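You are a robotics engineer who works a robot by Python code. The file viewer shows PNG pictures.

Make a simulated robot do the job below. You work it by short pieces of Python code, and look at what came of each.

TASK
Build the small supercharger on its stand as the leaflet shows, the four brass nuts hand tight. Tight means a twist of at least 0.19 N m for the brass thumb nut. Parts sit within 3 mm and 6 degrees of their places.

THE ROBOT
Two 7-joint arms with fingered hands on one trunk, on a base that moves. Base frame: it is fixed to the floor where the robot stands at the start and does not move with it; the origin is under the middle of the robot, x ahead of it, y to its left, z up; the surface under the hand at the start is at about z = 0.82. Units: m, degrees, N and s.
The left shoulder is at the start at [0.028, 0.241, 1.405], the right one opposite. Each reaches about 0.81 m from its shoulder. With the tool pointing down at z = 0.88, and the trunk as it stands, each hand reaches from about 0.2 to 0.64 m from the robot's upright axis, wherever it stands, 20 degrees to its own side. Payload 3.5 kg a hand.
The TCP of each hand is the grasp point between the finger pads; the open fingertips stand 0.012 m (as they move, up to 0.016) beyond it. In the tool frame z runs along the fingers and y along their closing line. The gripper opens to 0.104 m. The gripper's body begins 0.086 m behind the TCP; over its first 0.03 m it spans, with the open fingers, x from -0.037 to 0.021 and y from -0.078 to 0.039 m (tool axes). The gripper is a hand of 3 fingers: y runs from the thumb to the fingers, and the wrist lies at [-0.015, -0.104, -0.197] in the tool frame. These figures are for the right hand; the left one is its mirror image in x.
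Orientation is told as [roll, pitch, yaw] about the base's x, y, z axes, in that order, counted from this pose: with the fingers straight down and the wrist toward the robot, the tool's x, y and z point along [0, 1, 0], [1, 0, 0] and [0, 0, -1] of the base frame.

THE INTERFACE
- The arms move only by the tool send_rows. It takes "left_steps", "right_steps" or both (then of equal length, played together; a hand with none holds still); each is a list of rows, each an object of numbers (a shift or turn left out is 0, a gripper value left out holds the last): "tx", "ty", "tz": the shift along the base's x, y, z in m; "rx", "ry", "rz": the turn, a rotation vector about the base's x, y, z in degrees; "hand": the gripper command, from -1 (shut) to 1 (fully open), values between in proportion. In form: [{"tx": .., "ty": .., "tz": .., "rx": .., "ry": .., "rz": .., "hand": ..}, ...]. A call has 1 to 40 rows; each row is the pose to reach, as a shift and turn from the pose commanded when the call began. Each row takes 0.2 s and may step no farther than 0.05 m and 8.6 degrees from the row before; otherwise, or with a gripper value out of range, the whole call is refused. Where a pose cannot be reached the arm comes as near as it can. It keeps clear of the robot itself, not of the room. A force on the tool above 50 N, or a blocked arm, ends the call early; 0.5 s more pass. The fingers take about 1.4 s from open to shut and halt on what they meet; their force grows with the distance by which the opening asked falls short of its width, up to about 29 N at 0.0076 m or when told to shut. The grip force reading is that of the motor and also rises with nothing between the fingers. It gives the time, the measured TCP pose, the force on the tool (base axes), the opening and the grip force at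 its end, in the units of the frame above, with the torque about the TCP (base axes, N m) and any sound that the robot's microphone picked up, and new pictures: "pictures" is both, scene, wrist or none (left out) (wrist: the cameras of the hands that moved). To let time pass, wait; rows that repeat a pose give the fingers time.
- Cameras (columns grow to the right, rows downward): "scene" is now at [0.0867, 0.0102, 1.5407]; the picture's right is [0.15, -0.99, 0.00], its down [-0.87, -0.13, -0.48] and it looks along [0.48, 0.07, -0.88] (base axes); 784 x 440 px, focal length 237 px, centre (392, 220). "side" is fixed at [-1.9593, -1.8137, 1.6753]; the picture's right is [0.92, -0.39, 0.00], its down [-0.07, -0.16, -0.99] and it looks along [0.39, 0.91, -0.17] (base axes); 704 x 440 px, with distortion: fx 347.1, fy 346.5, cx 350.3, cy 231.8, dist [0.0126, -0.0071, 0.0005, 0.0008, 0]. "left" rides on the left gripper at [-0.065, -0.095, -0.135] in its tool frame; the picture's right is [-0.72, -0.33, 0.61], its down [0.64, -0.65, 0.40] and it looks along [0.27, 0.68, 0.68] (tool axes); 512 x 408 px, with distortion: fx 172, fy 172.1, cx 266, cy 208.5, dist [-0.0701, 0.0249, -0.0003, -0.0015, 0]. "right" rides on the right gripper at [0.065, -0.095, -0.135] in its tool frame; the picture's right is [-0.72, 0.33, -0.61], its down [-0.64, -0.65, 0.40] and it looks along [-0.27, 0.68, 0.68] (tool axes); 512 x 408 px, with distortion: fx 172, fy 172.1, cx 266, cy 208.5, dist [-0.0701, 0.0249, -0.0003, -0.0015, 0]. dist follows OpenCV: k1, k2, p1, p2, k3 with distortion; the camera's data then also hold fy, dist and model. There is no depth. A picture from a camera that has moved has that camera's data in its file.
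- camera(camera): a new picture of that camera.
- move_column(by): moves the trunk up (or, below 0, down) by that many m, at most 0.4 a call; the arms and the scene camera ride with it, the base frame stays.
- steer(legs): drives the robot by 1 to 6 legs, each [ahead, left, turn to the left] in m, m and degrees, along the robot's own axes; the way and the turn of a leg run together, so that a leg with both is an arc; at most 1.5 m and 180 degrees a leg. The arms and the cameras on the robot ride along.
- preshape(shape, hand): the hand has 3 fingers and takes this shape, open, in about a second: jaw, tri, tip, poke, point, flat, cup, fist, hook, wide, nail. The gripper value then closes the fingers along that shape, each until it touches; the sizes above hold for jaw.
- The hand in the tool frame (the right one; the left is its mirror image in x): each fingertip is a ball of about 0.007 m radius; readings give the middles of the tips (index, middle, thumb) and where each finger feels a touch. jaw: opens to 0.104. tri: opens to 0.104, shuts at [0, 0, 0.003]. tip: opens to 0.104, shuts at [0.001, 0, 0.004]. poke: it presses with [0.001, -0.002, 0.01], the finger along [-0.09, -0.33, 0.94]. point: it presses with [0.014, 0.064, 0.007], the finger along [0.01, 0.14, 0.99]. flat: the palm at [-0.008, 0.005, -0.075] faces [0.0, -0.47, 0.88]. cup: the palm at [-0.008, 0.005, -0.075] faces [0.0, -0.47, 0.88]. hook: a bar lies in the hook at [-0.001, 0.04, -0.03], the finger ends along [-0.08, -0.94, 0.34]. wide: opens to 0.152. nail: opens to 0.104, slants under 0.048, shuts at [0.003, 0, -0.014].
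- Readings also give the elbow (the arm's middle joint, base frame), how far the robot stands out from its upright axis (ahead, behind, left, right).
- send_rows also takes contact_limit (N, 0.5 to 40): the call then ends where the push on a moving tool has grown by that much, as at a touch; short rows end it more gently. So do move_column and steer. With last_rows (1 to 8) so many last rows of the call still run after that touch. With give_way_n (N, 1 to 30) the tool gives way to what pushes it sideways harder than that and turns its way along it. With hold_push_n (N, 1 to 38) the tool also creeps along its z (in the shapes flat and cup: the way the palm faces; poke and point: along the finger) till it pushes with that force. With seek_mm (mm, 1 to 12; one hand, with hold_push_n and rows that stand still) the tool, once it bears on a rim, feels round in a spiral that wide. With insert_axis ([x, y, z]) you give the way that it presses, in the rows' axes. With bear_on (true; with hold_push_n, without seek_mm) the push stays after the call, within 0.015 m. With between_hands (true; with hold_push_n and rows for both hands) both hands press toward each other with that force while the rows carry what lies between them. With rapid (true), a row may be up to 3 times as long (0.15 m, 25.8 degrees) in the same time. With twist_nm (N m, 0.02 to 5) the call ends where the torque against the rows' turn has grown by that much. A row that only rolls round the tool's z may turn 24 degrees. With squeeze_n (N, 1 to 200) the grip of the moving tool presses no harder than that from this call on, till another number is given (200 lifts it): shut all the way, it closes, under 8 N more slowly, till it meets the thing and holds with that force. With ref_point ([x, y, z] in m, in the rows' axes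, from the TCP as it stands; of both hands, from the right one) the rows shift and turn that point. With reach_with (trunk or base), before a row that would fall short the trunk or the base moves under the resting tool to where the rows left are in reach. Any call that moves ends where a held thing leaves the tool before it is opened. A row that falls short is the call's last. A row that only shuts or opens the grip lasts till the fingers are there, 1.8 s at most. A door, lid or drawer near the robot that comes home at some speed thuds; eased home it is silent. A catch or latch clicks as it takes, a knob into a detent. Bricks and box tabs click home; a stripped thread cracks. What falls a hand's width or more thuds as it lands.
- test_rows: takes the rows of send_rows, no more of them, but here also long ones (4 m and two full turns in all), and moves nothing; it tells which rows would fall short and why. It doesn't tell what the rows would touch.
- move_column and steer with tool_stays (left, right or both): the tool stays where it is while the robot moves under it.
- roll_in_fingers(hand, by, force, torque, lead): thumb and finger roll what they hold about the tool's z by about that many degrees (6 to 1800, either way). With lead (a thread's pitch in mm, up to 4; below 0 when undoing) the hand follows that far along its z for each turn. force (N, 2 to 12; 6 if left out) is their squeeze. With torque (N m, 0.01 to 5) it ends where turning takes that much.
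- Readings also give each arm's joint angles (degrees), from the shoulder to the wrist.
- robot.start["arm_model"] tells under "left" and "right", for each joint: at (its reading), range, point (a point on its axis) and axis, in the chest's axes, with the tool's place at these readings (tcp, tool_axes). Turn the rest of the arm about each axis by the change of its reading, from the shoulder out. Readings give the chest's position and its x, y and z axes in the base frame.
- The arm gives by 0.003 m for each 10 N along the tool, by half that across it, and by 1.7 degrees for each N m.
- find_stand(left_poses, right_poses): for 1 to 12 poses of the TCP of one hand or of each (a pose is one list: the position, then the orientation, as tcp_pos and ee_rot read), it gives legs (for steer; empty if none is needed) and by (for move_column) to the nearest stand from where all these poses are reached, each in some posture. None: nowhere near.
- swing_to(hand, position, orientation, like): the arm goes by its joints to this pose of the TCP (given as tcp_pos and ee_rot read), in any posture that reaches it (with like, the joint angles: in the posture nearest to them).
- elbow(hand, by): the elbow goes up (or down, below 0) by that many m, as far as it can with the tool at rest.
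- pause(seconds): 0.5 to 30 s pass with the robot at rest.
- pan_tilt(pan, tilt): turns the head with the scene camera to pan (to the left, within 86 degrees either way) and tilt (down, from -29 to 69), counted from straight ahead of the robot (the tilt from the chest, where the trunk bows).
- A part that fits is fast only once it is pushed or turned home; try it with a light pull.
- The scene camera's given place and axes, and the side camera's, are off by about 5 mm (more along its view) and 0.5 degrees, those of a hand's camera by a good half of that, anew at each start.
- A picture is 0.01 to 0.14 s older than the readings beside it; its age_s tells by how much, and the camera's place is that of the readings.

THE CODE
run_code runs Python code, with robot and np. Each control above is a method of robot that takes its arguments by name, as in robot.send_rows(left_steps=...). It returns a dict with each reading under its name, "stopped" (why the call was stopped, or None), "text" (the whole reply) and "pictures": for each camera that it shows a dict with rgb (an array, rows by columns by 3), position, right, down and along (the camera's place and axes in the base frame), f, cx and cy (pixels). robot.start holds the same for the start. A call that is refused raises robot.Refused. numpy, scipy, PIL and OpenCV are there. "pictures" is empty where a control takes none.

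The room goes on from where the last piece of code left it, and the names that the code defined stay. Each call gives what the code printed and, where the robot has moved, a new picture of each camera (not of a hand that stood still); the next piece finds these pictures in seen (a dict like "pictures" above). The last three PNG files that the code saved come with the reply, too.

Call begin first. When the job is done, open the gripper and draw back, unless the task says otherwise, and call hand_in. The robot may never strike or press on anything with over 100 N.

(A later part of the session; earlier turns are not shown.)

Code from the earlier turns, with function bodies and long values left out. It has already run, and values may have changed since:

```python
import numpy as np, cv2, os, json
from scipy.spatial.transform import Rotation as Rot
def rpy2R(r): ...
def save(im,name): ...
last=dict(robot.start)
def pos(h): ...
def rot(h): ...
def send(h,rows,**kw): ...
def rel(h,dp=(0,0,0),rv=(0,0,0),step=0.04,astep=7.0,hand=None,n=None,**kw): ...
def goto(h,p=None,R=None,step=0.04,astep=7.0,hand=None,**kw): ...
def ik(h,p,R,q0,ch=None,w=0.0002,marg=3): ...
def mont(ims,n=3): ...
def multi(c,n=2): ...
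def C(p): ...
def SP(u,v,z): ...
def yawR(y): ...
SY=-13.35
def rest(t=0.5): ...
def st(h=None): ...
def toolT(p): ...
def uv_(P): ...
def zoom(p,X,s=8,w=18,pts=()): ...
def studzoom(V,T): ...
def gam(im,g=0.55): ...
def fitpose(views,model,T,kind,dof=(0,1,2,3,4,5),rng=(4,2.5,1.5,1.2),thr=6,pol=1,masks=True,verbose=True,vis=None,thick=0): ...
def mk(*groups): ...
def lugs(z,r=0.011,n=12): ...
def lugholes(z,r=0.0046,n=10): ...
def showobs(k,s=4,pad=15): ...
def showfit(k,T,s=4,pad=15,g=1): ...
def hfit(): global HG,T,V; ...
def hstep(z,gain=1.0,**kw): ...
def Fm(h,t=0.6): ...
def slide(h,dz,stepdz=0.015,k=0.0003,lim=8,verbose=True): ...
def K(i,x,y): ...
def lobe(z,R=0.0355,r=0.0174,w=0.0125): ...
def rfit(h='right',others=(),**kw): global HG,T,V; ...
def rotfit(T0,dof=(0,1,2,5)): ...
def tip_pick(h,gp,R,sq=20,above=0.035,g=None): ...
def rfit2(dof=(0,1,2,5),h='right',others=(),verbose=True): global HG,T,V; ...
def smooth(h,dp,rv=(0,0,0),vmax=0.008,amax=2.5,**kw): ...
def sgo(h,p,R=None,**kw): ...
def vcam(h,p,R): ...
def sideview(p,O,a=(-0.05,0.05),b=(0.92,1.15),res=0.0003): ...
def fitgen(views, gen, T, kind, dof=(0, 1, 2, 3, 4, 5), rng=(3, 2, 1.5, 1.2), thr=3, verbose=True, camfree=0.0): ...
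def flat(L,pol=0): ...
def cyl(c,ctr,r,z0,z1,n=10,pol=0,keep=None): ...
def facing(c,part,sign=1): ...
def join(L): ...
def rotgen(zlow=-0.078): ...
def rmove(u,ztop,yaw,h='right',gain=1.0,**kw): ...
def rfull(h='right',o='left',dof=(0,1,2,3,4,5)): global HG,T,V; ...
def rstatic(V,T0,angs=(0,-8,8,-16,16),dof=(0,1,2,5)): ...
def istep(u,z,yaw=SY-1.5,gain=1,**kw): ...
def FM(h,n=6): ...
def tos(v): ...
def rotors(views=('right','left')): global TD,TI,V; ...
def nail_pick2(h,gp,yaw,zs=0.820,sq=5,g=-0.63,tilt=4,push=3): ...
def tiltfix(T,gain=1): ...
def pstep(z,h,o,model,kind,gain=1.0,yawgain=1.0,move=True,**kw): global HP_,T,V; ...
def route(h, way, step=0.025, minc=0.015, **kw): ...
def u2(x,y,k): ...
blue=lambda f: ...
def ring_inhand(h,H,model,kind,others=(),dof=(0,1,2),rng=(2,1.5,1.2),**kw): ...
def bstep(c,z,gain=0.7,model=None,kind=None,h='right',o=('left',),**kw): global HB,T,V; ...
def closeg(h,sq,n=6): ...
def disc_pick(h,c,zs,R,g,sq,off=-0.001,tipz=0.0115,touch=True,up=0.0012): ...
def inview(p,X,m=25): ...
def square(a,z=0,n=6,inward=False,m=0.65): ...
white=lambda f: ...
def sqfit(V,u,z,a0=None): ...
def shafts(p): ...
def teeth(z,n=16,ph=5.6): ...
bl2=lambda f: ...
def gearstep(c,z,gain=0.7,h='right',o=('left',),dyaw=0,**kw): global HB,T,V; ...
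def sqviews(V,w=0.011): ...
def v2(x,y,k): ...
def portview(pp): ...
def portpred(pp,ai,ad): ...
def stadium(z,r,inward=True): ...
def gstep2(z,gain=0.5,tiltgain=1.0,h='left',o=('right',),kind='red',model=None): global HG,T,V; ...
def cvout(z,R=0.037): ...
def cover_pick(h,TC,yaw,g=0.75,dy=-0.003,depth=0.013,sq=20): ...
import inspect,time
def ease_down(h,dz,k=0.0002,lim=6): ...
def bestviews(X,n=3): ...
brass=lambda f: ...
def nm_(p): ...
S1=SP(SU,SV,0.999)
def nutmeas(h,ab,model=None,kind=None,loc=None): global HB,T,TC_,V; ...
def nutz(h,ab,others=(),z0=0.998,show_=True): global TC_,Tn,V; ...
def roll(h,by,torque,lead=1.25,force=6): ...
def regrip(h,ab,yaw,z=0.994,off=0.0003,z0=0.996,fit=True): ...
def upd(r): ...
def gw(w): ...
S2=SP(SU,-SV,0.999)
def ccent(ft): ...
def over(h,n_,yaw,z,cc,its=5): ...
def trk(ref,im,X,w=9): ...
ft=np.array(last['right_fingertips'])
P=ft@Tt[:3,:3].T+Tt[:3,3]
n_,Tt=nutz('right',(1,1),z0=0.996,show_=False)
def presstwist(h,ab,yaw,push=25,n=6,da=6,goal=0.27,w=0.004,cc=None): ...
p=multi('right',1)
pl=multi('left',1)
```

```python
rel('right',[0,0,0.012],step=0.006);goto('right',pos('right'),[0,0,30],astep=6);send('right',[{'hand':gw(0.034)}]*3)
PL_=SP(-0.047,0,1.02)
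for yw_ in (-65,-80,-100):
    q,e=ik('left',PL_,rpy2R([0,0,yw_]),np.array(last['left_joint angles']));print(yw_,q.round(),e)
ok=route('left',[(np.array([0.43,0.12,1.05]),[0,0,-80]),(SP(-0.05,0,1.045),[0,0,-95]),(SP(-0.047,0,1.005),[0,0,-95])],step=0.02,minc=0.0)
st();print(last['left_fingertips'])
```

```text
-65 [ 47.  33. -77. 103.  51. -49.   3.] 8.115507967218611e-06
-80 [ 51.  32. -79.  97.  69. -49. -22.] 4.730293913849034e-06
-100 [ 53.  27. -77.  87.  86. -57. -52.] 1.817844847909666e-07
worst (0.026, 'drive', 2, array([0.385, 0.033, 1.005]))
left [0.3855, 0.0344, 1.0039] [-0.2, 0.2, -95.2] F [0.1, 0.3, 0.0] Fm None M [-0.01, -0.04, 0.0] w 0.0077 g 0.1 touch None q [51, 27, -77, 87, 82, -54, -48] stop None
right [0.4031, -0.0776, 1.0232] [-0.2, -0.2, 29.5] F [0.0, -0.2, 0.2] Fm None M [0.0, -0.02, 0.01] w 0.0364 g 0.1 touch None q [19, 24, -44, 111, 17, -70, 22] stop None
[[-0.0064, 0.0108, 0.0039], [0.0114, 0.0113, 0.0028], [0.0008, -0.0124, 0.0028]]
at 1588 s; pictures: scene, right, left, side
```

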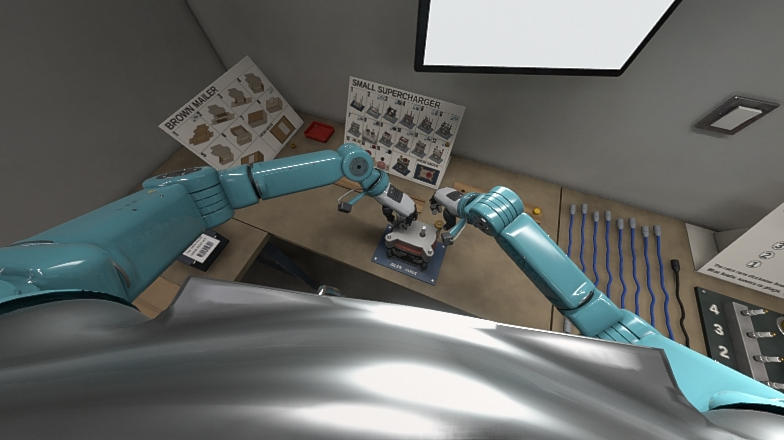

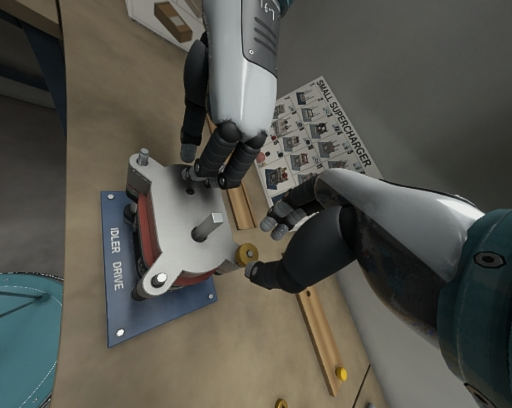

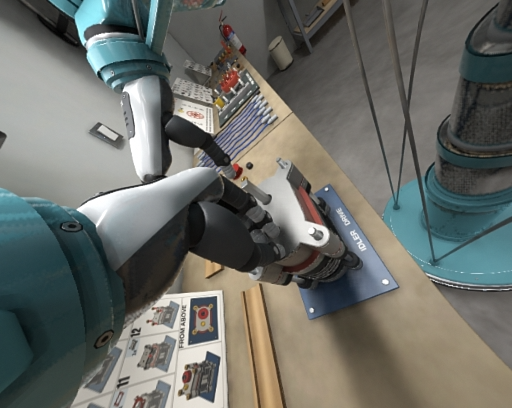

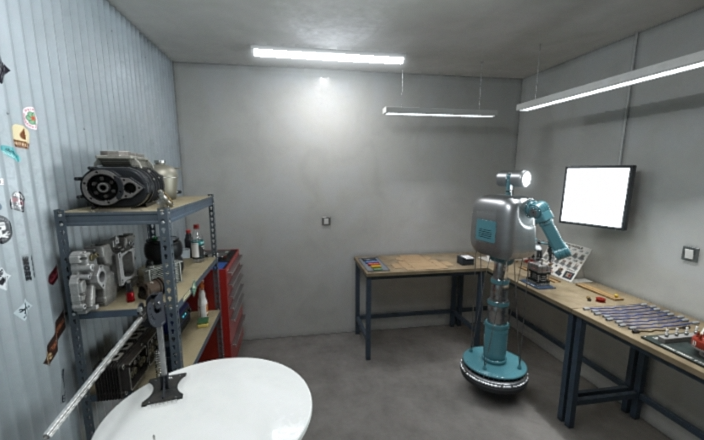

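```python
goto('left',SP(-0.043,0,0.999),[0,0,-95],step=0.005)
goto('right',np.r_[S1[:2],1.012],[0,0,30],step=0.01)
regrip('right',(1,1),30,z=0.9945,off=-0.002)
t0=time.time();s0=last['time']
send('left',[{}]*6,hold_push_n=22,bear_on=True);st('left');print('wall',round(time.time()-t0,1),'sim',round(last['time']-s0,1))
for i in range(5):
    t0=time.time();s0=last['time'];rest(0.5)
    print(last['left_wrist_force'],last['left_mean force'],last.get('left_touch'),pos('left'),'wall',round(time.time()-t0,1),'sim',round(last['time']-s0,1))
```

```text
nut top 0.9973 score 30 axis in hand [-0.5 -0.3 14.9]
regrip err [-0.  -0.  -0.5]
right [0.4015, -0.078, 0.9953] [0.0, 0.1, 29.8] F [-1.6, -0.4, 0.3] Fm None M [-0.01, 0.03, 0.04] w 0.0364 g 0.1 touch None q [17, 24, -45, 106, 16, -65, 20] stop None
left [0.3847, 0.0284, 0.9949] [0.2, 0.1, -94.6] F [-0.4, 3.4, 24.2] Fm [0.11, 2.71, 16.17] M [0.4, 0.02, 0.01] w 0.0085 g 0.1 touch [[-0.0085, 0.0128, 0.0127], None, [-0.0041, -0.0149, 0.012]] q [50, 26, -77, 85, 81, -53, -48] stop None
wall 43.0 sim 1.4
[-0.3, 5.3, 26.4] [0.48, 3.44, 20.72] [[-0.007, 0.0122, 0.0127], None, [-0.0036, -0.0149, 0.0129]] [0.3847 0.0282 0.9949] wall 37.0 sim 0.8
[0.3, 4.2, 23.2] [0.42, 3.28, 22.45] None [0.3846 0.028  0.995 ] wall 35.7 sim 1.0
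[0.5, 4.3, 24.5] [0.23, 3.65, 22.76] None [0.3845 0.0281 0.9949] wall 37.0 sim 0.9
[1.4, -0.5, 12.3] [0.66, 3.43, 22.69] None [0.3845 0.0284 0.9949] wall 36.7 sim 0.9
[1.0, 0.2, 12.9] [0.64, 3.53, 22.55] None [0.3844 0.0282 0.9949] wall 38.2 sim 0.9
at 1598 s; pictures: scene, right, left, side
```

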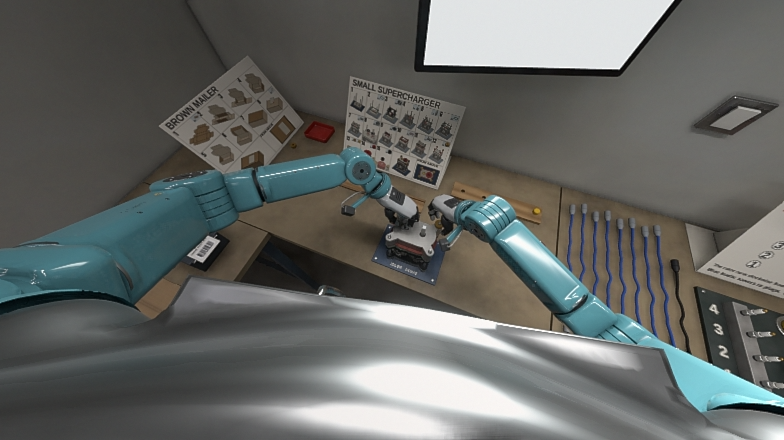

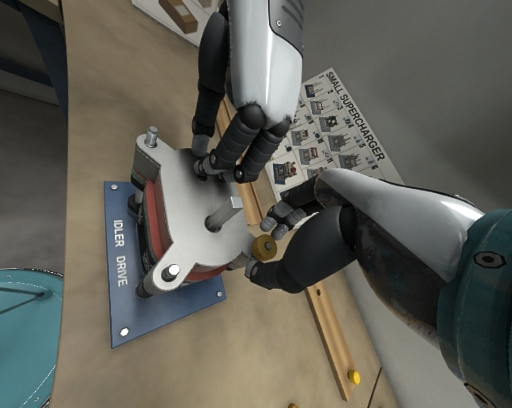

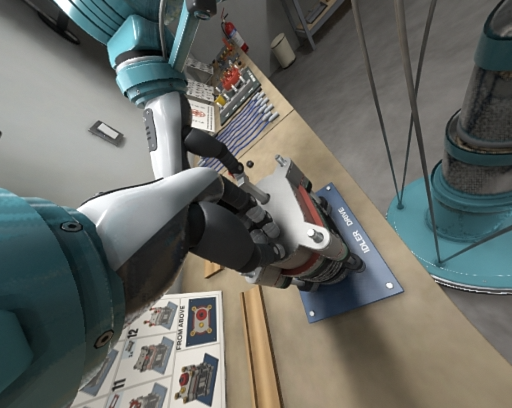

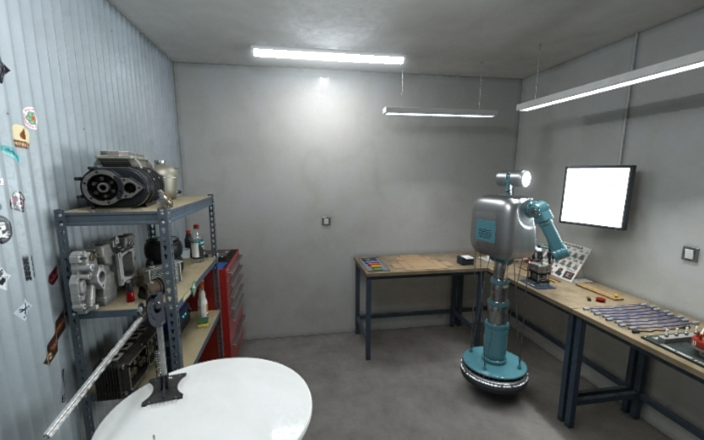

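```python
def timed(f,*a,**k):
    t0=time.time();s0=last['time'];r=f(*a,**k);print('   [wall %.1f sim %.1f]'%(time.time()-t0,last['time']-s0));return r
timed(send,'left',[{'tz':0.025},{'tz':0.05}]);st('left')
timed(route,'left',[(np.array([0.42,0.12,1.05]),[0,0,-80]),(np.array([0.46,0.19,1.03]),[0,0,-65])],step=0.03,minc=0.0)
regrip('right',(1,1),30,z=0.9945,off=-0.002)
timed(send,'right',[{'hand':gw(0.0235)}]*3,squeeze_n=14);st('right')
timed(send,'right',[{'hand':gw(0.0195)}]*3);st('right');print(last['right_fingertips'])
timed(send,'right',[{}]*2);st('right');print(last['right_fingertips'])
```

```text
[wall 200.9 sim 5.9]
left [0.3845, 0.0286, 1.0344] [0.1, -0.3, -94.7] F [0.5, -0.1, -0.8] Fm None M [0.01, -0.03, -0.01] w 0.0079 g 0.1 touch None q [52, 28, -75, 92, 81, -56, -43] stop None
worst (0.053, 'studs', 0, array([0.396, 0.059, 1.04 ]))
   [wall 3.3 sim 2.5]
nut top 0.9972 score 29 axis in hand [-1.8 -0.8 -2.7]
regrip err [ 0.4  0.  -0.3]
right [0.4009, -0.0777, 0.9955] [0.0, 0.2, 30.1] F [0.6, -0.8, 0.1] Fm None M [-0.03, 0.01, 0.0] w 0.0364 g 0.1 touch None q [17, 24, -45, 107, 16, -66, 20] stop None
   [wall 16.3 sim 1.5]
right [0.401, -0.0782, 0.9954] [0.0, 0.1, 30.0] F [0.4, 0.3, -0.5] Fm [-0.29, 0.08, 0.34] M [0.02, -0.03, 0.01] w 0.024 g 0.0 touch None q [17, 24, -45, 107, 16, -66, 20] stop None
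   [wall 13.5 sim 1.0]
right [0.4008, -0.0781, 0.9957] [0.0, 0.1, 30.0] F [0.1, -0.7, 0.4] Fm [-0.81, 0.07, 0.96] M [0.01, -0.01, 0.01] w 0.0217 g 0.1 touch None q [17, 24, -45, 107, 16, -66, 20] stop None
[[0.0067, 0.0173, 0.0044], [-0.0115, 0.0182, 0.0039], [-0.0001, -0.0191, 0.0033]]
   [wall 9.5 sim 0.5]
right [0.4007, -0.078, 0.9958] [0.0, 0.1, 30.1] F [-0.2, 0.4, 0.6] Fm [-0.46, 0.33, 1.04] M [0.03, -0.03, 0.0] w 0.0214 g 0.1 touch None q [17, 24, -45, 107, 16, -66, 20] stop None
[[0.0067, 0.0173, 0.0044], [-0.0115, 0.0182, 0.0039], [-0.0001, -0.0191, 0.0033]]
at 1612 s; pictures: scene, right, left, side
```

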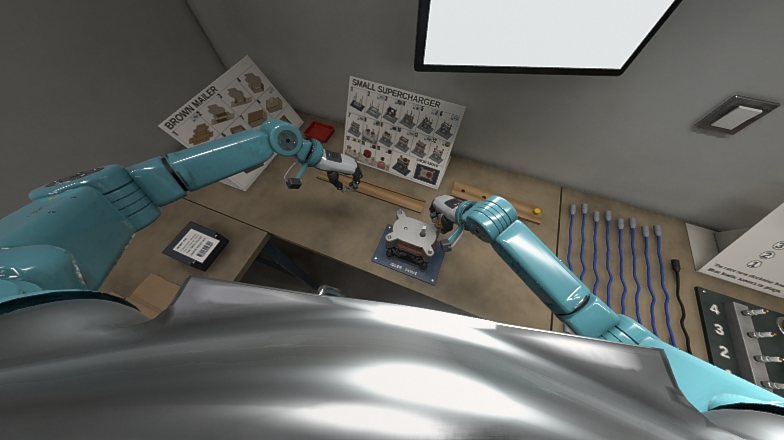

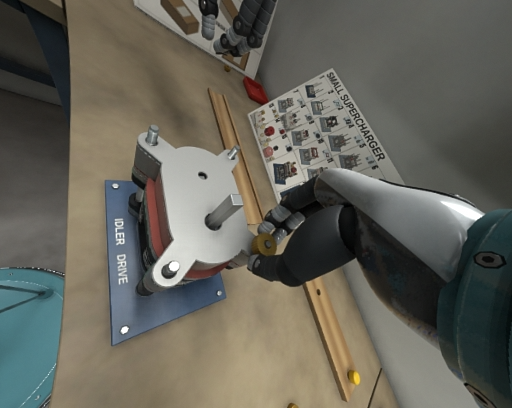

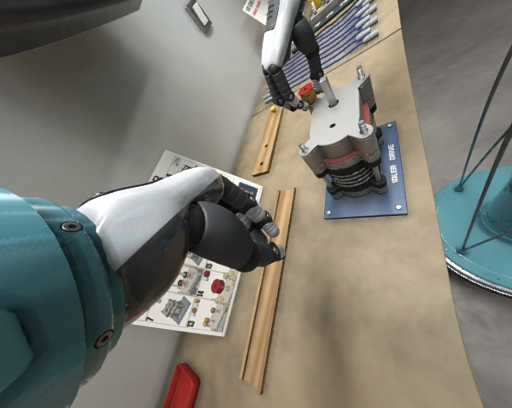

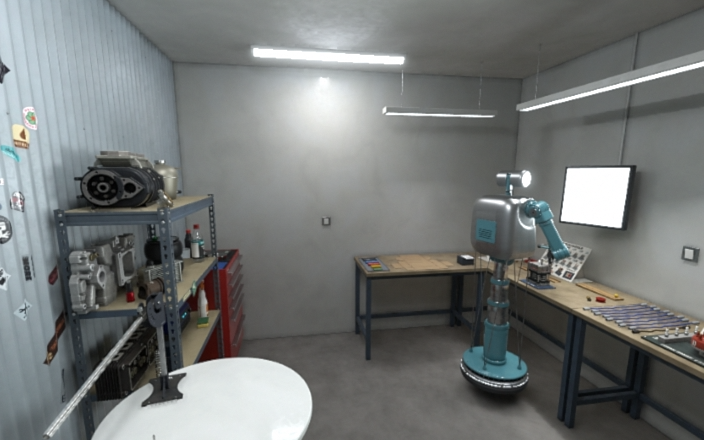

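```python
def steady(h,t=0.5):
    t0=time.time();s0=last['time'];rest(t);r=(time.time()-t0)/max(last['time']-s0,0.3)
    F=np.array(last[h+'_wrist_force']);Fm_=np.array(last[h+'_mean force']);tc=last.get(h+'_touch')
    print('  ratio %.1f'%r,'F',F,'Fm',Fm_,'M',last[h+'_moment'],'g',last[h+'_finger_force'],'w',last[h+'_width'],'z',pos(h)[2],[None if a is None else 1 for a in tc] if tc else None)
    return r
timed(send,'right',[{'hand':gw(0.016)}]*3,squeeze_n=14);st('right')
okk=False
for i in range(6):
    r=steady('right')
    if r<4: okk=True;break
    if last['right_width']<0.012: break
if not okk: send('right',[{'hand':gw(0.034)}]*2)
st('right')
```

```text
   [wall 32.5 sim 1.5]
right [0.4027, -0.0765, 1.0038] [0.6, -0.4, 30.0] F [-2.0, -0.3, 21.2] Fm [-2.86, 1.68, 9.38] M [0.31, 0.2, -0.08] w 0.016 g 2.0 touch [None, None, [0.0008, -0.0114, 0.0065]] q [18, 24, -45, 108, 17, -66, 20] stop None
  ratio 22.6 F [-0.3  0.  15.4] Fm [-1.42  0.09 17.51] M [0.05, 0.25, -0.08] g 2.8 w 0.0189 z 1.0041 None
  ratio 21.2 F [-1.2  1.3 16.5] Fm [-0.84 -0.23 17.06] M [0.16, 0.16, -0.04] g 4.9 w 0.0162 z 1.0036 [None, None, 1]
  ratio 15.7 F [0.  1.9 8.3] Fm [-2.39 -0.28 19.64] M [-0.32, 0.16, -0.03] g 1.6 w 0.0171 z 1.0043 None
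  ratio 16.5 F [-0.7  0.7  5.4] Fm [-2.28 -0.75 13.61] M [0.07, 0.02, -0.03] g 0.7 w 0.0166 z 0.9969 None
  ratio 17.7 F [-1.6  1.   3.6] Fm [-0.68  0.49  3.51] M [-0.02, 0.0, 0.04] g 3.4 w 0.0189 z 0.9962 None
  ratio 23.2 F [-0.5 -0.8  5.7] Fm [-0.58  0.38  5.27] M [0.0, -0.01, 0.02] g 4.6 w 0.0186 z 0.996 [None, None, 1]
right [0.4014, -0.0781, 0.9936] [0.0, 0.1, 30.0] F [0.7, 0.8, 0.4] Fm [-0.09, -0.11, 2.35] M [0.02, 0.03, -0.03] w 0.0363 g 0.0 touch None q [17, 24, -45, 107, 16, -66, 20] stop None
at 1617 s; pictures: scene, right, side
```

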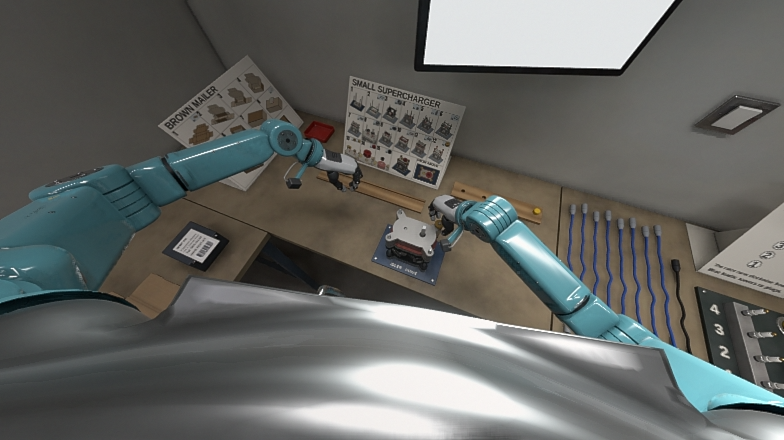

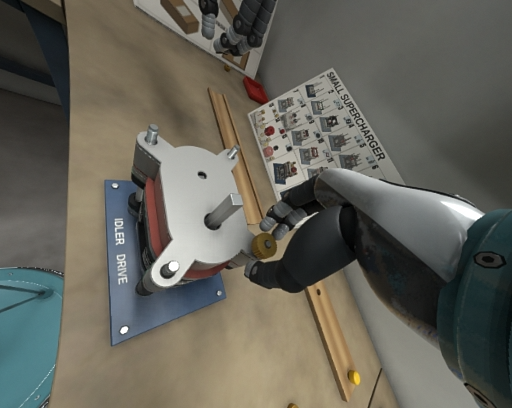

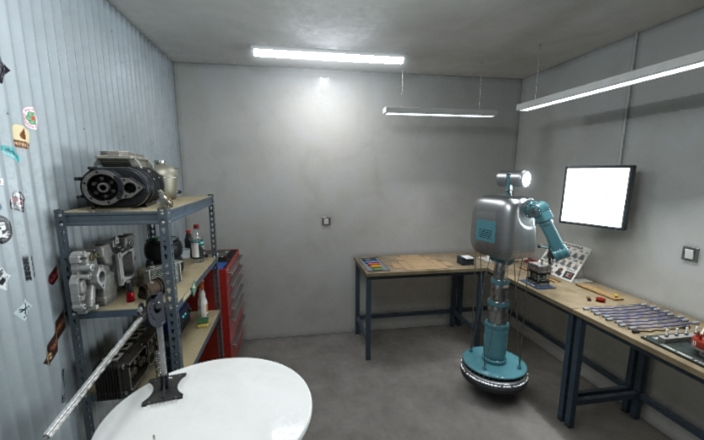

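```python
def issteady(h):
    tc=last.get(h+'_touch');F=np.array(last[h+'_wrist_force']);Fm_=np.array(last.get(h+'_mean force',F))
    return tc is not None and sum(a is not None for a in tc)>=2 and abs(F[2]-Fm_[2])<3
def waitsteady(h,n=10):
    c=0
    for i in range(n):
        steady(h);c=c+1 if issteady(h) else 0
        if c>=2: return True
        if pos(h)[2]<0.9985: return False
    return False
def toppress(h,ab,yaw,push=28,w=0.004,cc=None):
    sx=1 if h=='right' else -1
    cc=np.array([-0.002*sx,0.0]) if cc is None else cc
    if pos(h)[2]<1.013: rel(h,[0,0,1.017-pos(h)[2]],step=0.006)
    goto(h,pos(h),[0,0,yaw],astep=6)
    send(h,[{'hand':gw(0.034)}]*3)
    n_,Tt=nutz(h,ab,z0=0.996,show_=False)
    send(h,[{'hand':gw(w)}]*5)
    over(h,n_,yaw,1.013,cc)
    timed(send,h,[{}]*6,hold_push_n=push,bear_on=True);st(h)
    return cc
def twist(h,cc,da,push,n=2):
    rp=rot(h)[:,:2]@cc;t0=time.time();s0=last['time']
    send(h,[{'rz':-da*(i+1)/n} for i in range(n)],hold_push_n=push,bear_on=True,ref_point=[float(a) for a in rp])
    F=np.array(last[h+'_wrist_force']);M=np.array(last[h+'_moment'])-np.cross(rp,F)
    print('yaw',last[h+'_ee_rot'][2],'F',F,'Mz',M[2].round(3),last.get(h+'_touch'),last[h+'_fingertips'],pos(h),'ratio %.1f'%((time.time()-t0)/(last['time']-s0)))
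    return M[2]
cc=toppress('right',(1,1),45)
if waitsteady('right',12):
    for i in range(10):
        m=twist('right',cc,5,28)
        if m>0.26 or last['stopped'] or pos('right')[2]<0.9985: break
        if not issteady('right') and not waitsteady('right',6): break
    steady('right')
p=multi('right',1);pl=multi('left',1)
save(mont([gam(zoom(C(v),S1,s=12,w=28),0.7) for v in (p,pl)],2),'a.png')
send('right',[{'tz':0.025}]); st('right')
```

```text
nut top 0.998 score 23 axis in hand [-1.2 -0.  19.3]
over err [-0.3  0.9 -1.3]
right [0.4, -0.0783, 1.0145] [-0.2, 0.1, 45.0] F [-0.9, 0.5, 0.6] Fm None M [-0.03, -0.01, 0.01] w 0.0048 g 0.0 touch None q [23, 29, -48, 107, 32, -63, 7] stop None
   [wall 19.3 sim 1.3]
right [0.4004, -0.0757, 1.006] [-0.3, -0.6, 44.9] F [0.2, -0.2, 25.5] Fm [0.31, -0.6, 15.24] M [-0.12, 0.15, -0.03] w 0.0059 g 0.0 touch [None, [-0.0078, 0.0086, 0.0116], [-0.0014, -0.0119, 0.0093]] q [23, 28, -48, 106, 31, -61, 6] stop None
  ratio 19.5 F [ 2.   0.4 14.4] Fm [-1.82 -2.07 27.46] M [-0.46, 0.24, -0.01] g 0.1 w 0.006 z 1.0057 None
  ratio 20.6 F [-5.7 -3.  38.7] Fm [-2.6  -0.86 27.23] M [0.1, 0.07, -0.08] g 0.0 w 0.0056 z 1.0062 [None, None, 1]
  ratio 17.3 F [ 0.5  0.8 22.5] Fm [-2.47 -0.71 27.37] M [-0.26, 0.23, 0.0] g 0.0 w 0.0055 z 1.0058 None
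  ratio 14.9 F [-1.1  0.2 24.9] Fm [-1.25 -0.24 26.84] M [-0.18, 0.14, -0.02] g 0.0 w 0.0055 z 1.0057 [None, None, 1]
  ratio 13.7 F [ 2.1  1.7 17.1] Fm [-1.32 -0.19 27.64] M [-0.49, 0.33, -0.03] g 0.0 w 0.0055 z 1.0057 None
  ratio 19.5 F [-3.4 -1.8 34. ] Fm [-0.95  0.29 27.06] M [0.06, 0.0, -0.08] g 0.0 w 0.0055 z 1.0057 [None, None, 1]
  ratio 18.8 F [-0.9  1.1 24.5] Fm [-1.14 -0.36 27.13] M [-0.26, 0.22, -0.01] g 0.1 w 0.0055 z 1.0057 None
  ratio 19.1 F [-1.3 -0.6 26.3] Fm [-0.69 -0.08 27.1 ] M [-0.19, 0.17, -0.06] g 0.0 w 0.0055 z 1.0057 [None, None, 1]
  ratio 23.7 F [ 1.   2.1 16.3] Fm [-0.88  0.06 27.59] M [-0.47, 0.34, -0.02] g 0.1 w 0.0055 z 1.0057 None
  ratio 29.1 F [-2.1 -1.8 35.5] Fm [-0.99  0.01 26.83] M [0.09, 0.03, -0.04] g 0.1 w 0.0055 z 1.0057 [None, None, 1]
  ratio 29.2 F [-0.3  1.  23.8] Fm [-1.1  -0.14 27.47] M [-0.25, 0.2, -0.04] g 0.0 w 0.0055 z 1.0057 None
  ratio 27.6 F [-0.7  0.3 25.4] Fm [-0.82 -0.03 27.26] M [-0.21, 0.17, -0.04] g 0.0 w 0.0055 z 1.0057 [None, None, 1]
right [0.3995, -0.08, 1.0147] [-0.1, 0.2, 45.0] F [-0.3, 0.1, -0.3] Fm None M [0.03, 0.0, 0.05] w 0.0046 g 0.0 touch None q [23, 29, -48, 108, 32, -64, 7] stop None
at 1633 s; pictures: scene, right, side, a.png
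```

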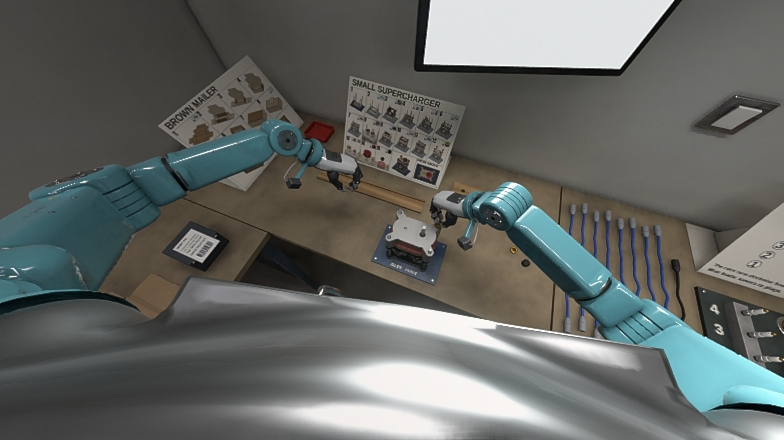

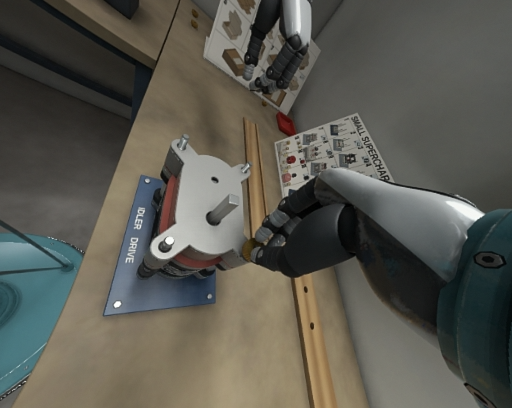

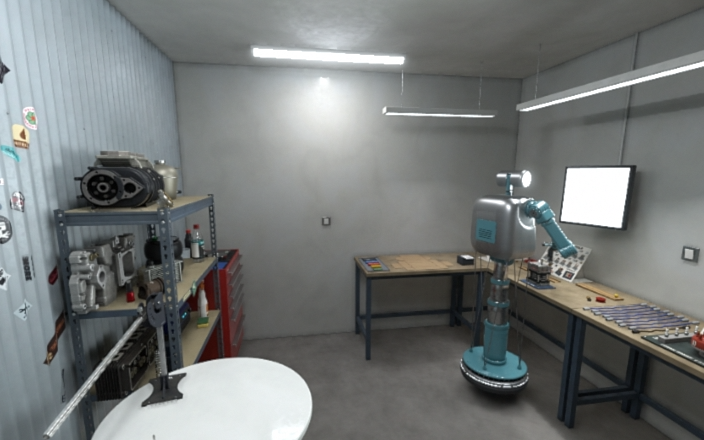

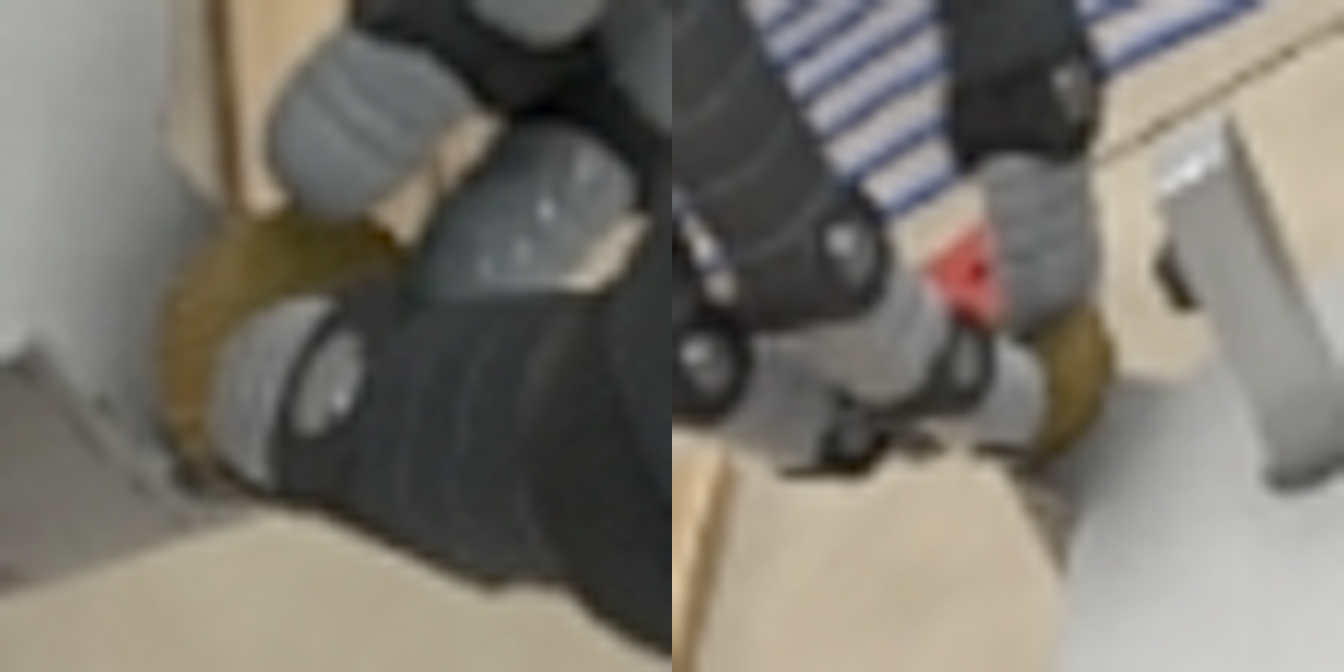

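```python
rel('right',[0,0,0.02],step=0.01);send('right',[{'hand':-0.6}]*2)
yv=SY+40
ok=route('right',[(SP(0.13,0.10,1.03),[0,0,yv]),(SP(0.13,0.10,0.862),[0,0,yv])],step=0.025,minc=0.01)
st('right')
SV1=multi('right',5);print(SV1['position'])
save(gam(sideview(C(SV1),S1,(-0.03,0.03),(0.94,1.01),0.00008),0.7),'a.png')
save(gam(sideview(C(SV1),S2,(-0.03,0.03),(0.94,1.01),0.00008),0.7),'b.png')
```

```text
worst (0.046, 'studs', 0, array([ 0.413, -0.106,  1.033]))
goto err [ 0.0023  0.0009 -0.0049] [-0.  -0.1 -0.2]
goto err [-0.0008  0.0004  0.0031] [-0.  -0.2  0.3]
right [0.4418, -0.1623, 0.8589] [0.1, 0.2, 26.4] F [0.4, 0.0, 0.5] Fm None M [0.03, 0.0, -0.01] w 0.0198 g 0.0 touch None q [18, 24, -44, 73, 26, -35, 8] stop None
[ 0.3304 -0.146   0.9938]
at 1638 s; pictures: scene, right, side, a.png, b.png
```

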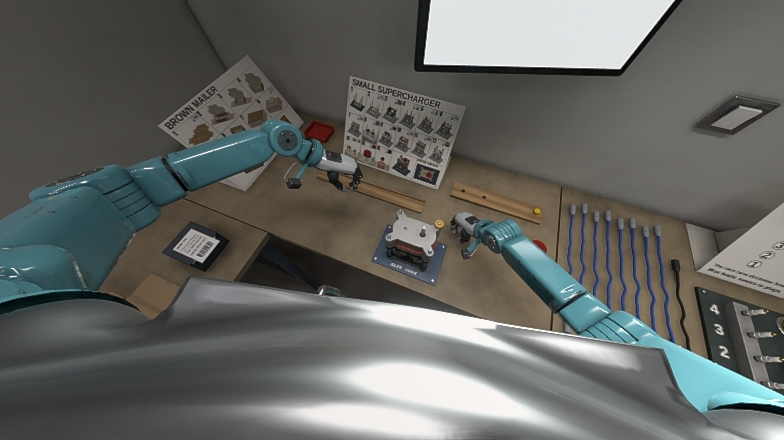

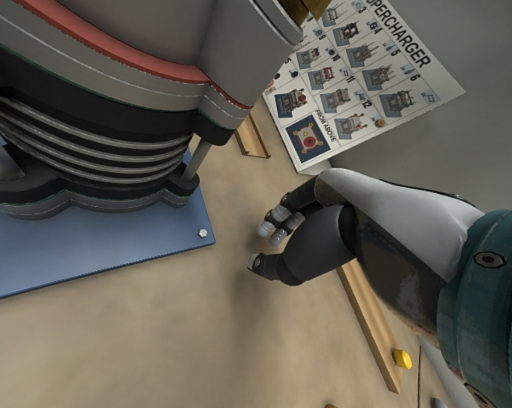

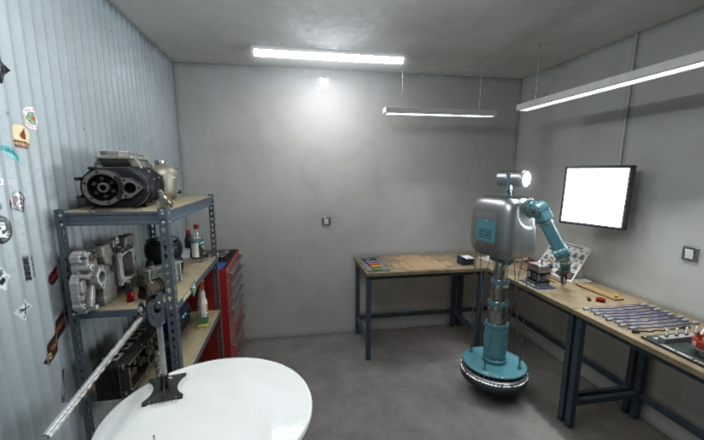

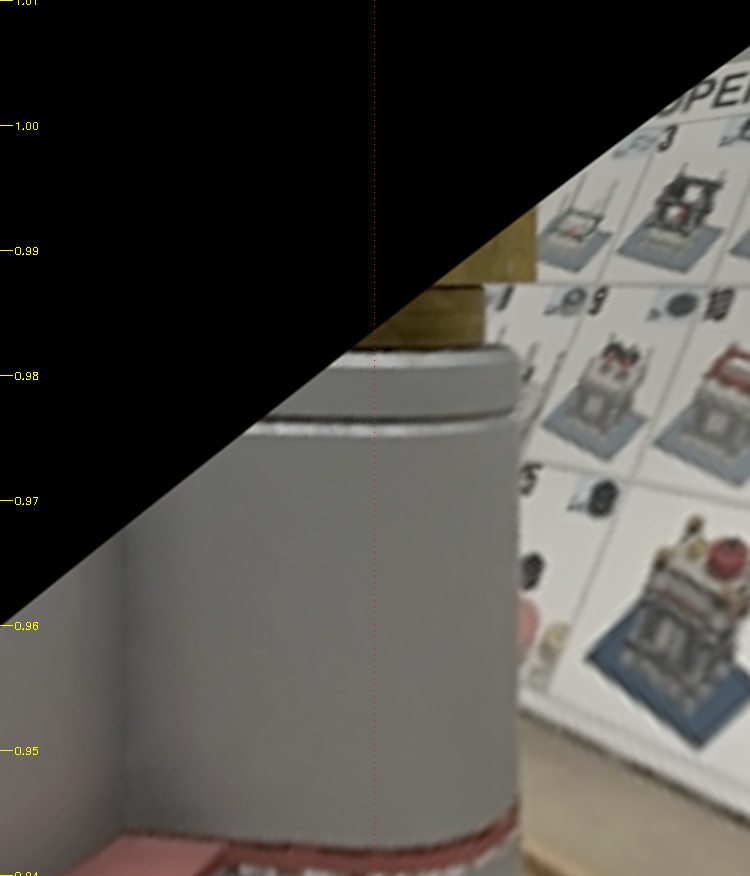

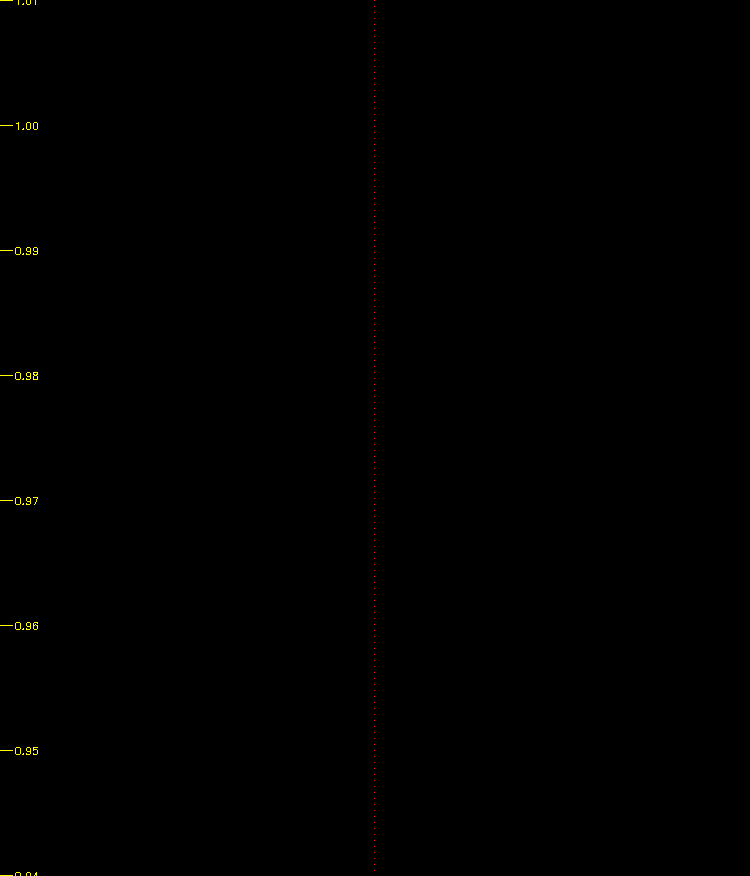

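```python
cam=np.array(SV1['position']);Rn=Rot.from_rotvec(rot('right')[:,0]*np.radians(-20)).as_matrix()@rot('right');print(Rn[:,2])
pn=cam+[0,0,-0.008]-Rn@np.array([0.065,-0.095,-0.135])
ok=route('right',[(pn,Rn)],step=0.02,minc=0.01)
SV2=multi('right',6);print(SV2['position'])
save(gam(sideview(C(SV2),S1,(-0.03,0.03),(0.94,1.01),0.00007),0.7),'a.png')
```

```text
[ 0.3027  0.1521 -0.9409]
worst (0.065, 'studs', 9, array([ 0.48 , -0.144,  0.891]))
goto err [ 0.002  -0.0024 -0.0006] [-0.   0.3 -0.1]
[ 0.33   -0.1446  0.9848]
at 1639 s; pictures: scene, right, side, a.png
```

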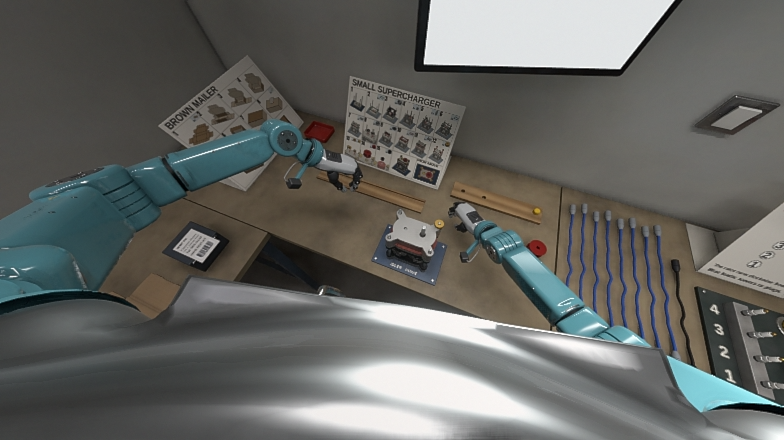

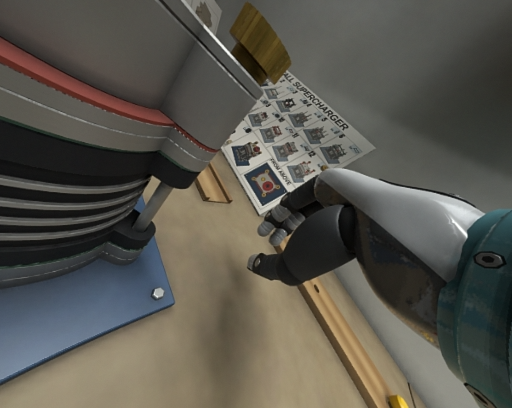

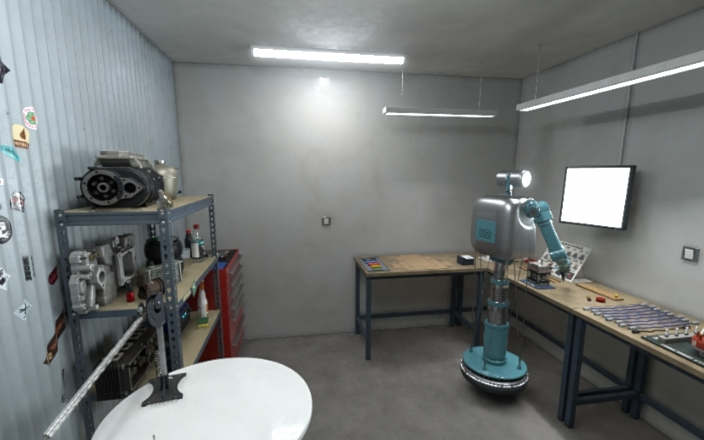

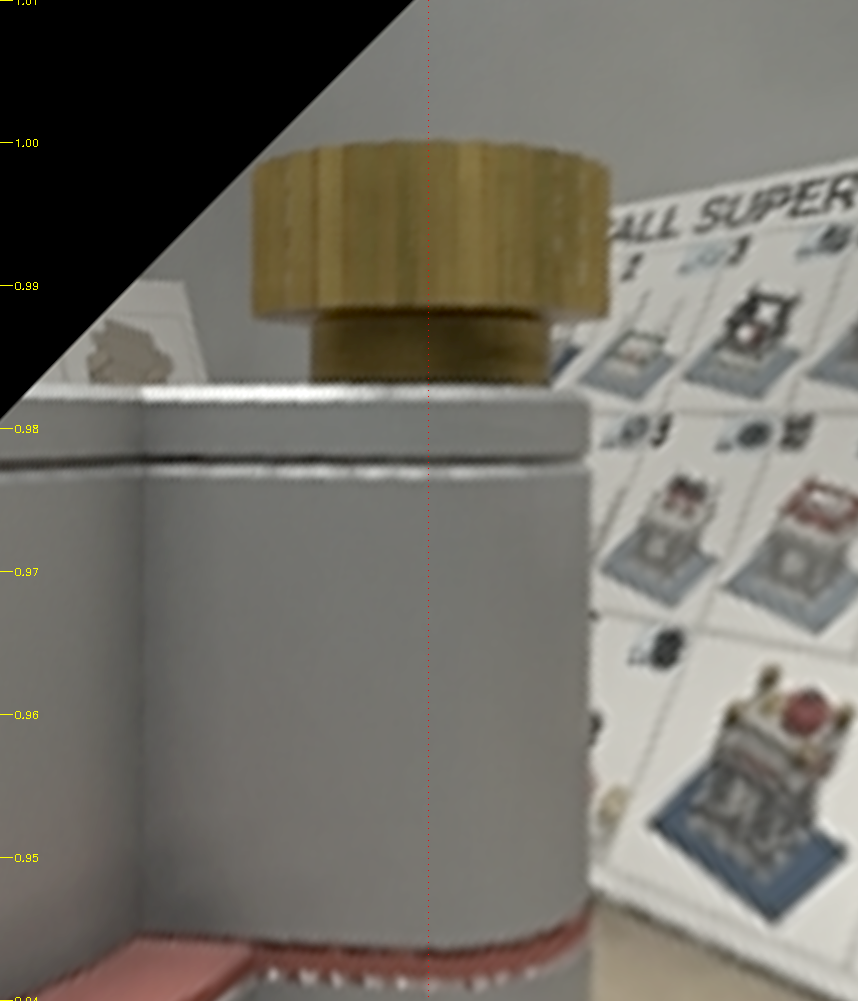

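```python
NT=np.r_[S1[:2],0.997]
R0_=rpy2R([0,0,yv]);Rs_=Rot.from_rotvec(R0_[:,1]*np.radians(-20)).as_matrix()@R0_
if Rs_[:,2]@R0_[:,0]>0: Rs_=Rot.from_rotvec(R0_[:,1]*np.radians(20)).as_matrix()@R0_
print(Rs_.round(2))
rim=NT-R0_[:,0]*0.0125
cp=np.array([0.022,0.012,-0.088])
pt=rim-Rs_@cp
print(pt,uv_(pt));print(ik('right',pt,Rs_,np.array(last['right_joint angles'])))
ok=route('right',[(pos('right')+[0,-0.015,0.04],[0,0,yv]),(pt-Rs_[:,0]*0.03,Rs_)],step=0.02,minc=0.0);st('right')
p=multi('right',2);pl=multi('left',2)
save(mont([gam(zoom(C(p),NT,s=5,w=75),0.7),gam(zoom(C(pl),NT,s=8,w=47),0.7)],2),'a.png')
```

```text
[[-0.42  0.89  0.15]
 [ 0.84  0.45 -0.31]
 [-0.34 -0.   -0.94]]
[ 0.4192 -0.1405  0.9218] [0.1142 0.0739 0.9218]
(array([  7.1397,  16.2373, -39.0356,  94.7007, -11.3437, -57.2735,  13.8028]), np.float64(3.362057515327484e-07))
worst (0.038, 'studs', 4, array([ 0.432, -0.166,  0.932]))
right [0.431, -0.1671, 0.9324] [-20.3, -0.1, 26.4] F [-0.5, 0.0, -0.1] Fm None M [-0.03, -0.02, -0.01] w 0.0198 g 0.1 touch None q [14, 25, -47, 96, -6, -58, 22] stop None
at 1641 s; pictures: scene, right, side, a.png
```

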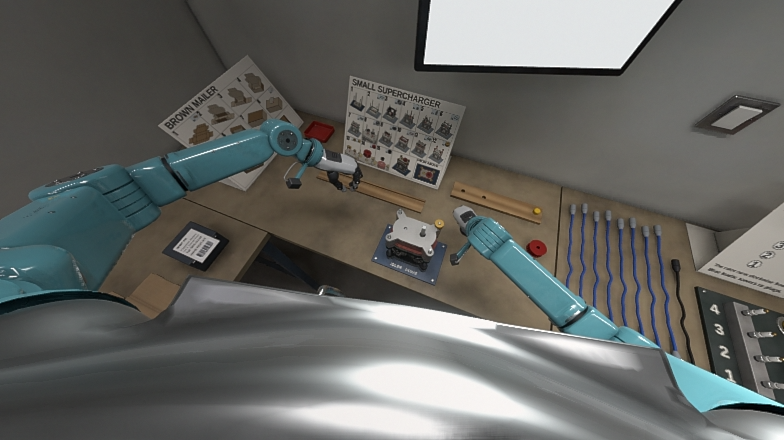

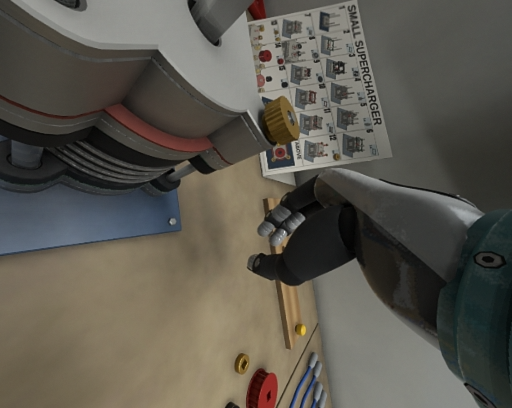

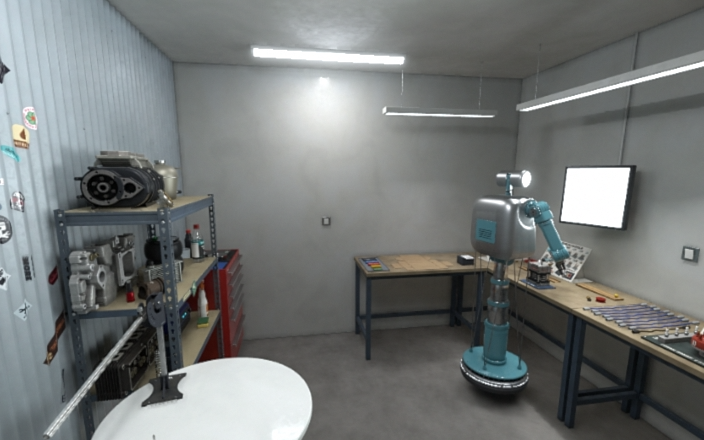

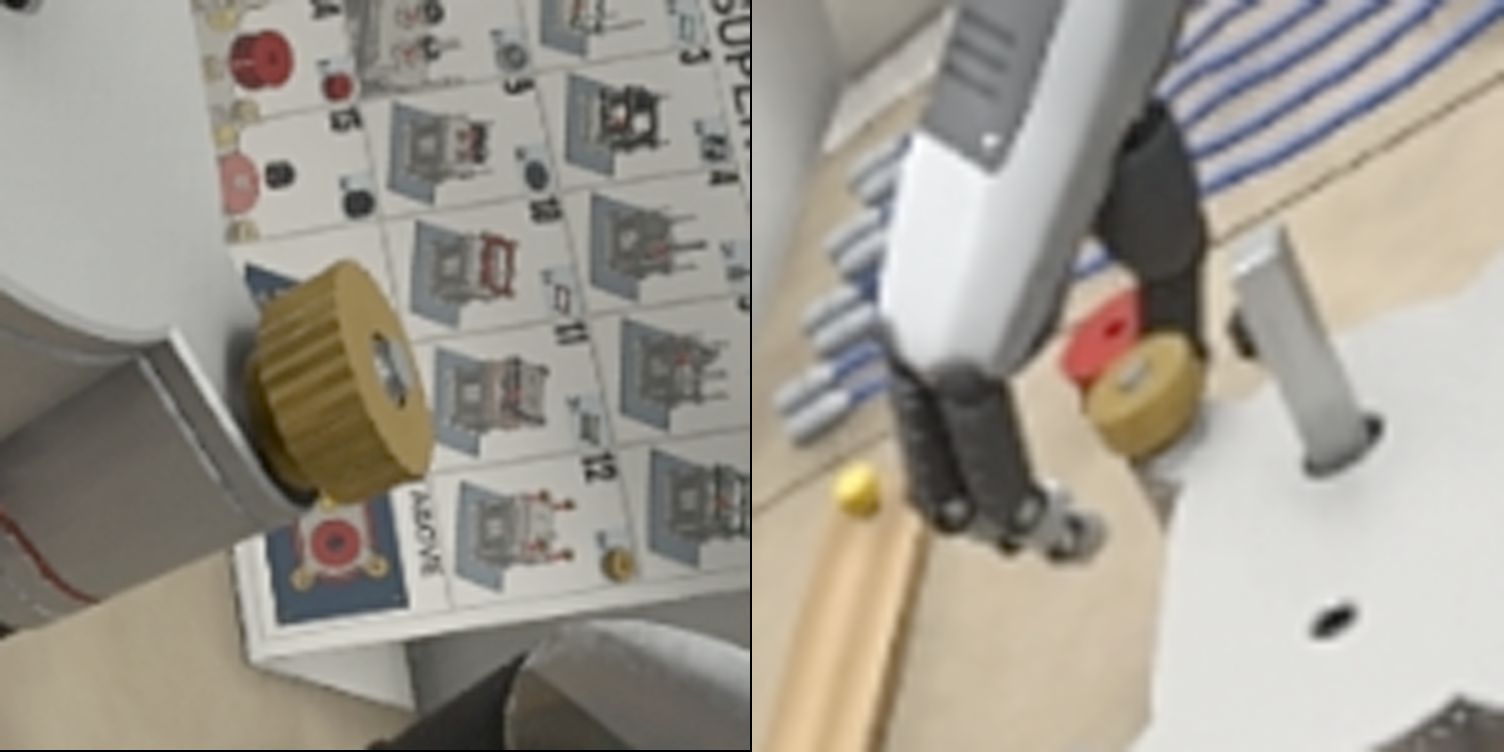

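```python
def cpoint(h):
    F=np.array(last[h+'_wrist_force']);M=np.array(last[h+'_moment']);R=rot(h)
    return R.T@F,R.T@(np.cross(F,M)/max(F@F,1e-6))
rel('right',Rs_[:,0]*0.018,step=0.006,contact_limit=3);st('right')
if not last['stopped']: timed(rel,'right',Rs_[:,0]*0.025,step=0.003,contact_limit=3);st('right')
print('rim in tool',(rot('right').T@(rim-pos('right'))).round(4))
if last['stopped']:
    timed(rel,'right',Rs_[:,0]*0.002,step=0.002)
    for i in range(4): steady('right');print([a.round(3) for a in cpoint('right')])
p=multi('right',1);pl=multi('left',1)
save(mont([gam(zoom(C(p),NT,s=5,w=75),0.7),gam(zoom(C(pl),NT,s=8,w=47),0.7)],2),'a.png')
print('rim in tool',(rot('right').T@(rim-pos('right'))).round(4))
rel('right',-Rs_[:,0]*0.01,step=0.01);st('right')
```

```text
right [0.4256, -0.1516, 0.9259] [-20.1, -0.1, 26.5] F [0.2, -0.2, 0.6] Fm None M [0.0, 0.0, 0.0] w 0.0198 g 0.0 touch None q [13, 23, -48, 95, -8, -59, 22] stop None
   [wall 13.5 sim 2.3]
right [0.4172, -0.1343, 0.9164] [-18.6, -0.1, 26.0] F [9.2, -16.3, 1.6] Fm None M [1.41, 0.72, -0.48] w 0.0198 g 0.0 touch None q [12, 21, -48, 94, -9, -58, 24] stop None
rim in tool [ 0.0164  0.0107 -0.0905]
rim in tool [ 0.0164  0.0107 -0.0905]
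right [0.4213, -0.1379, 0.9207] [-19.7, 0.1, 26.6] F [0.4, -0.4, -1.0] Fm None M [0.03, 0.06, 0.0] w 0.0198 g 0.1 touch None q [13, 21, -48, 94, -9, -59, 23] stop None
at 1645 s; pictures: scene, right, side, a.png
```

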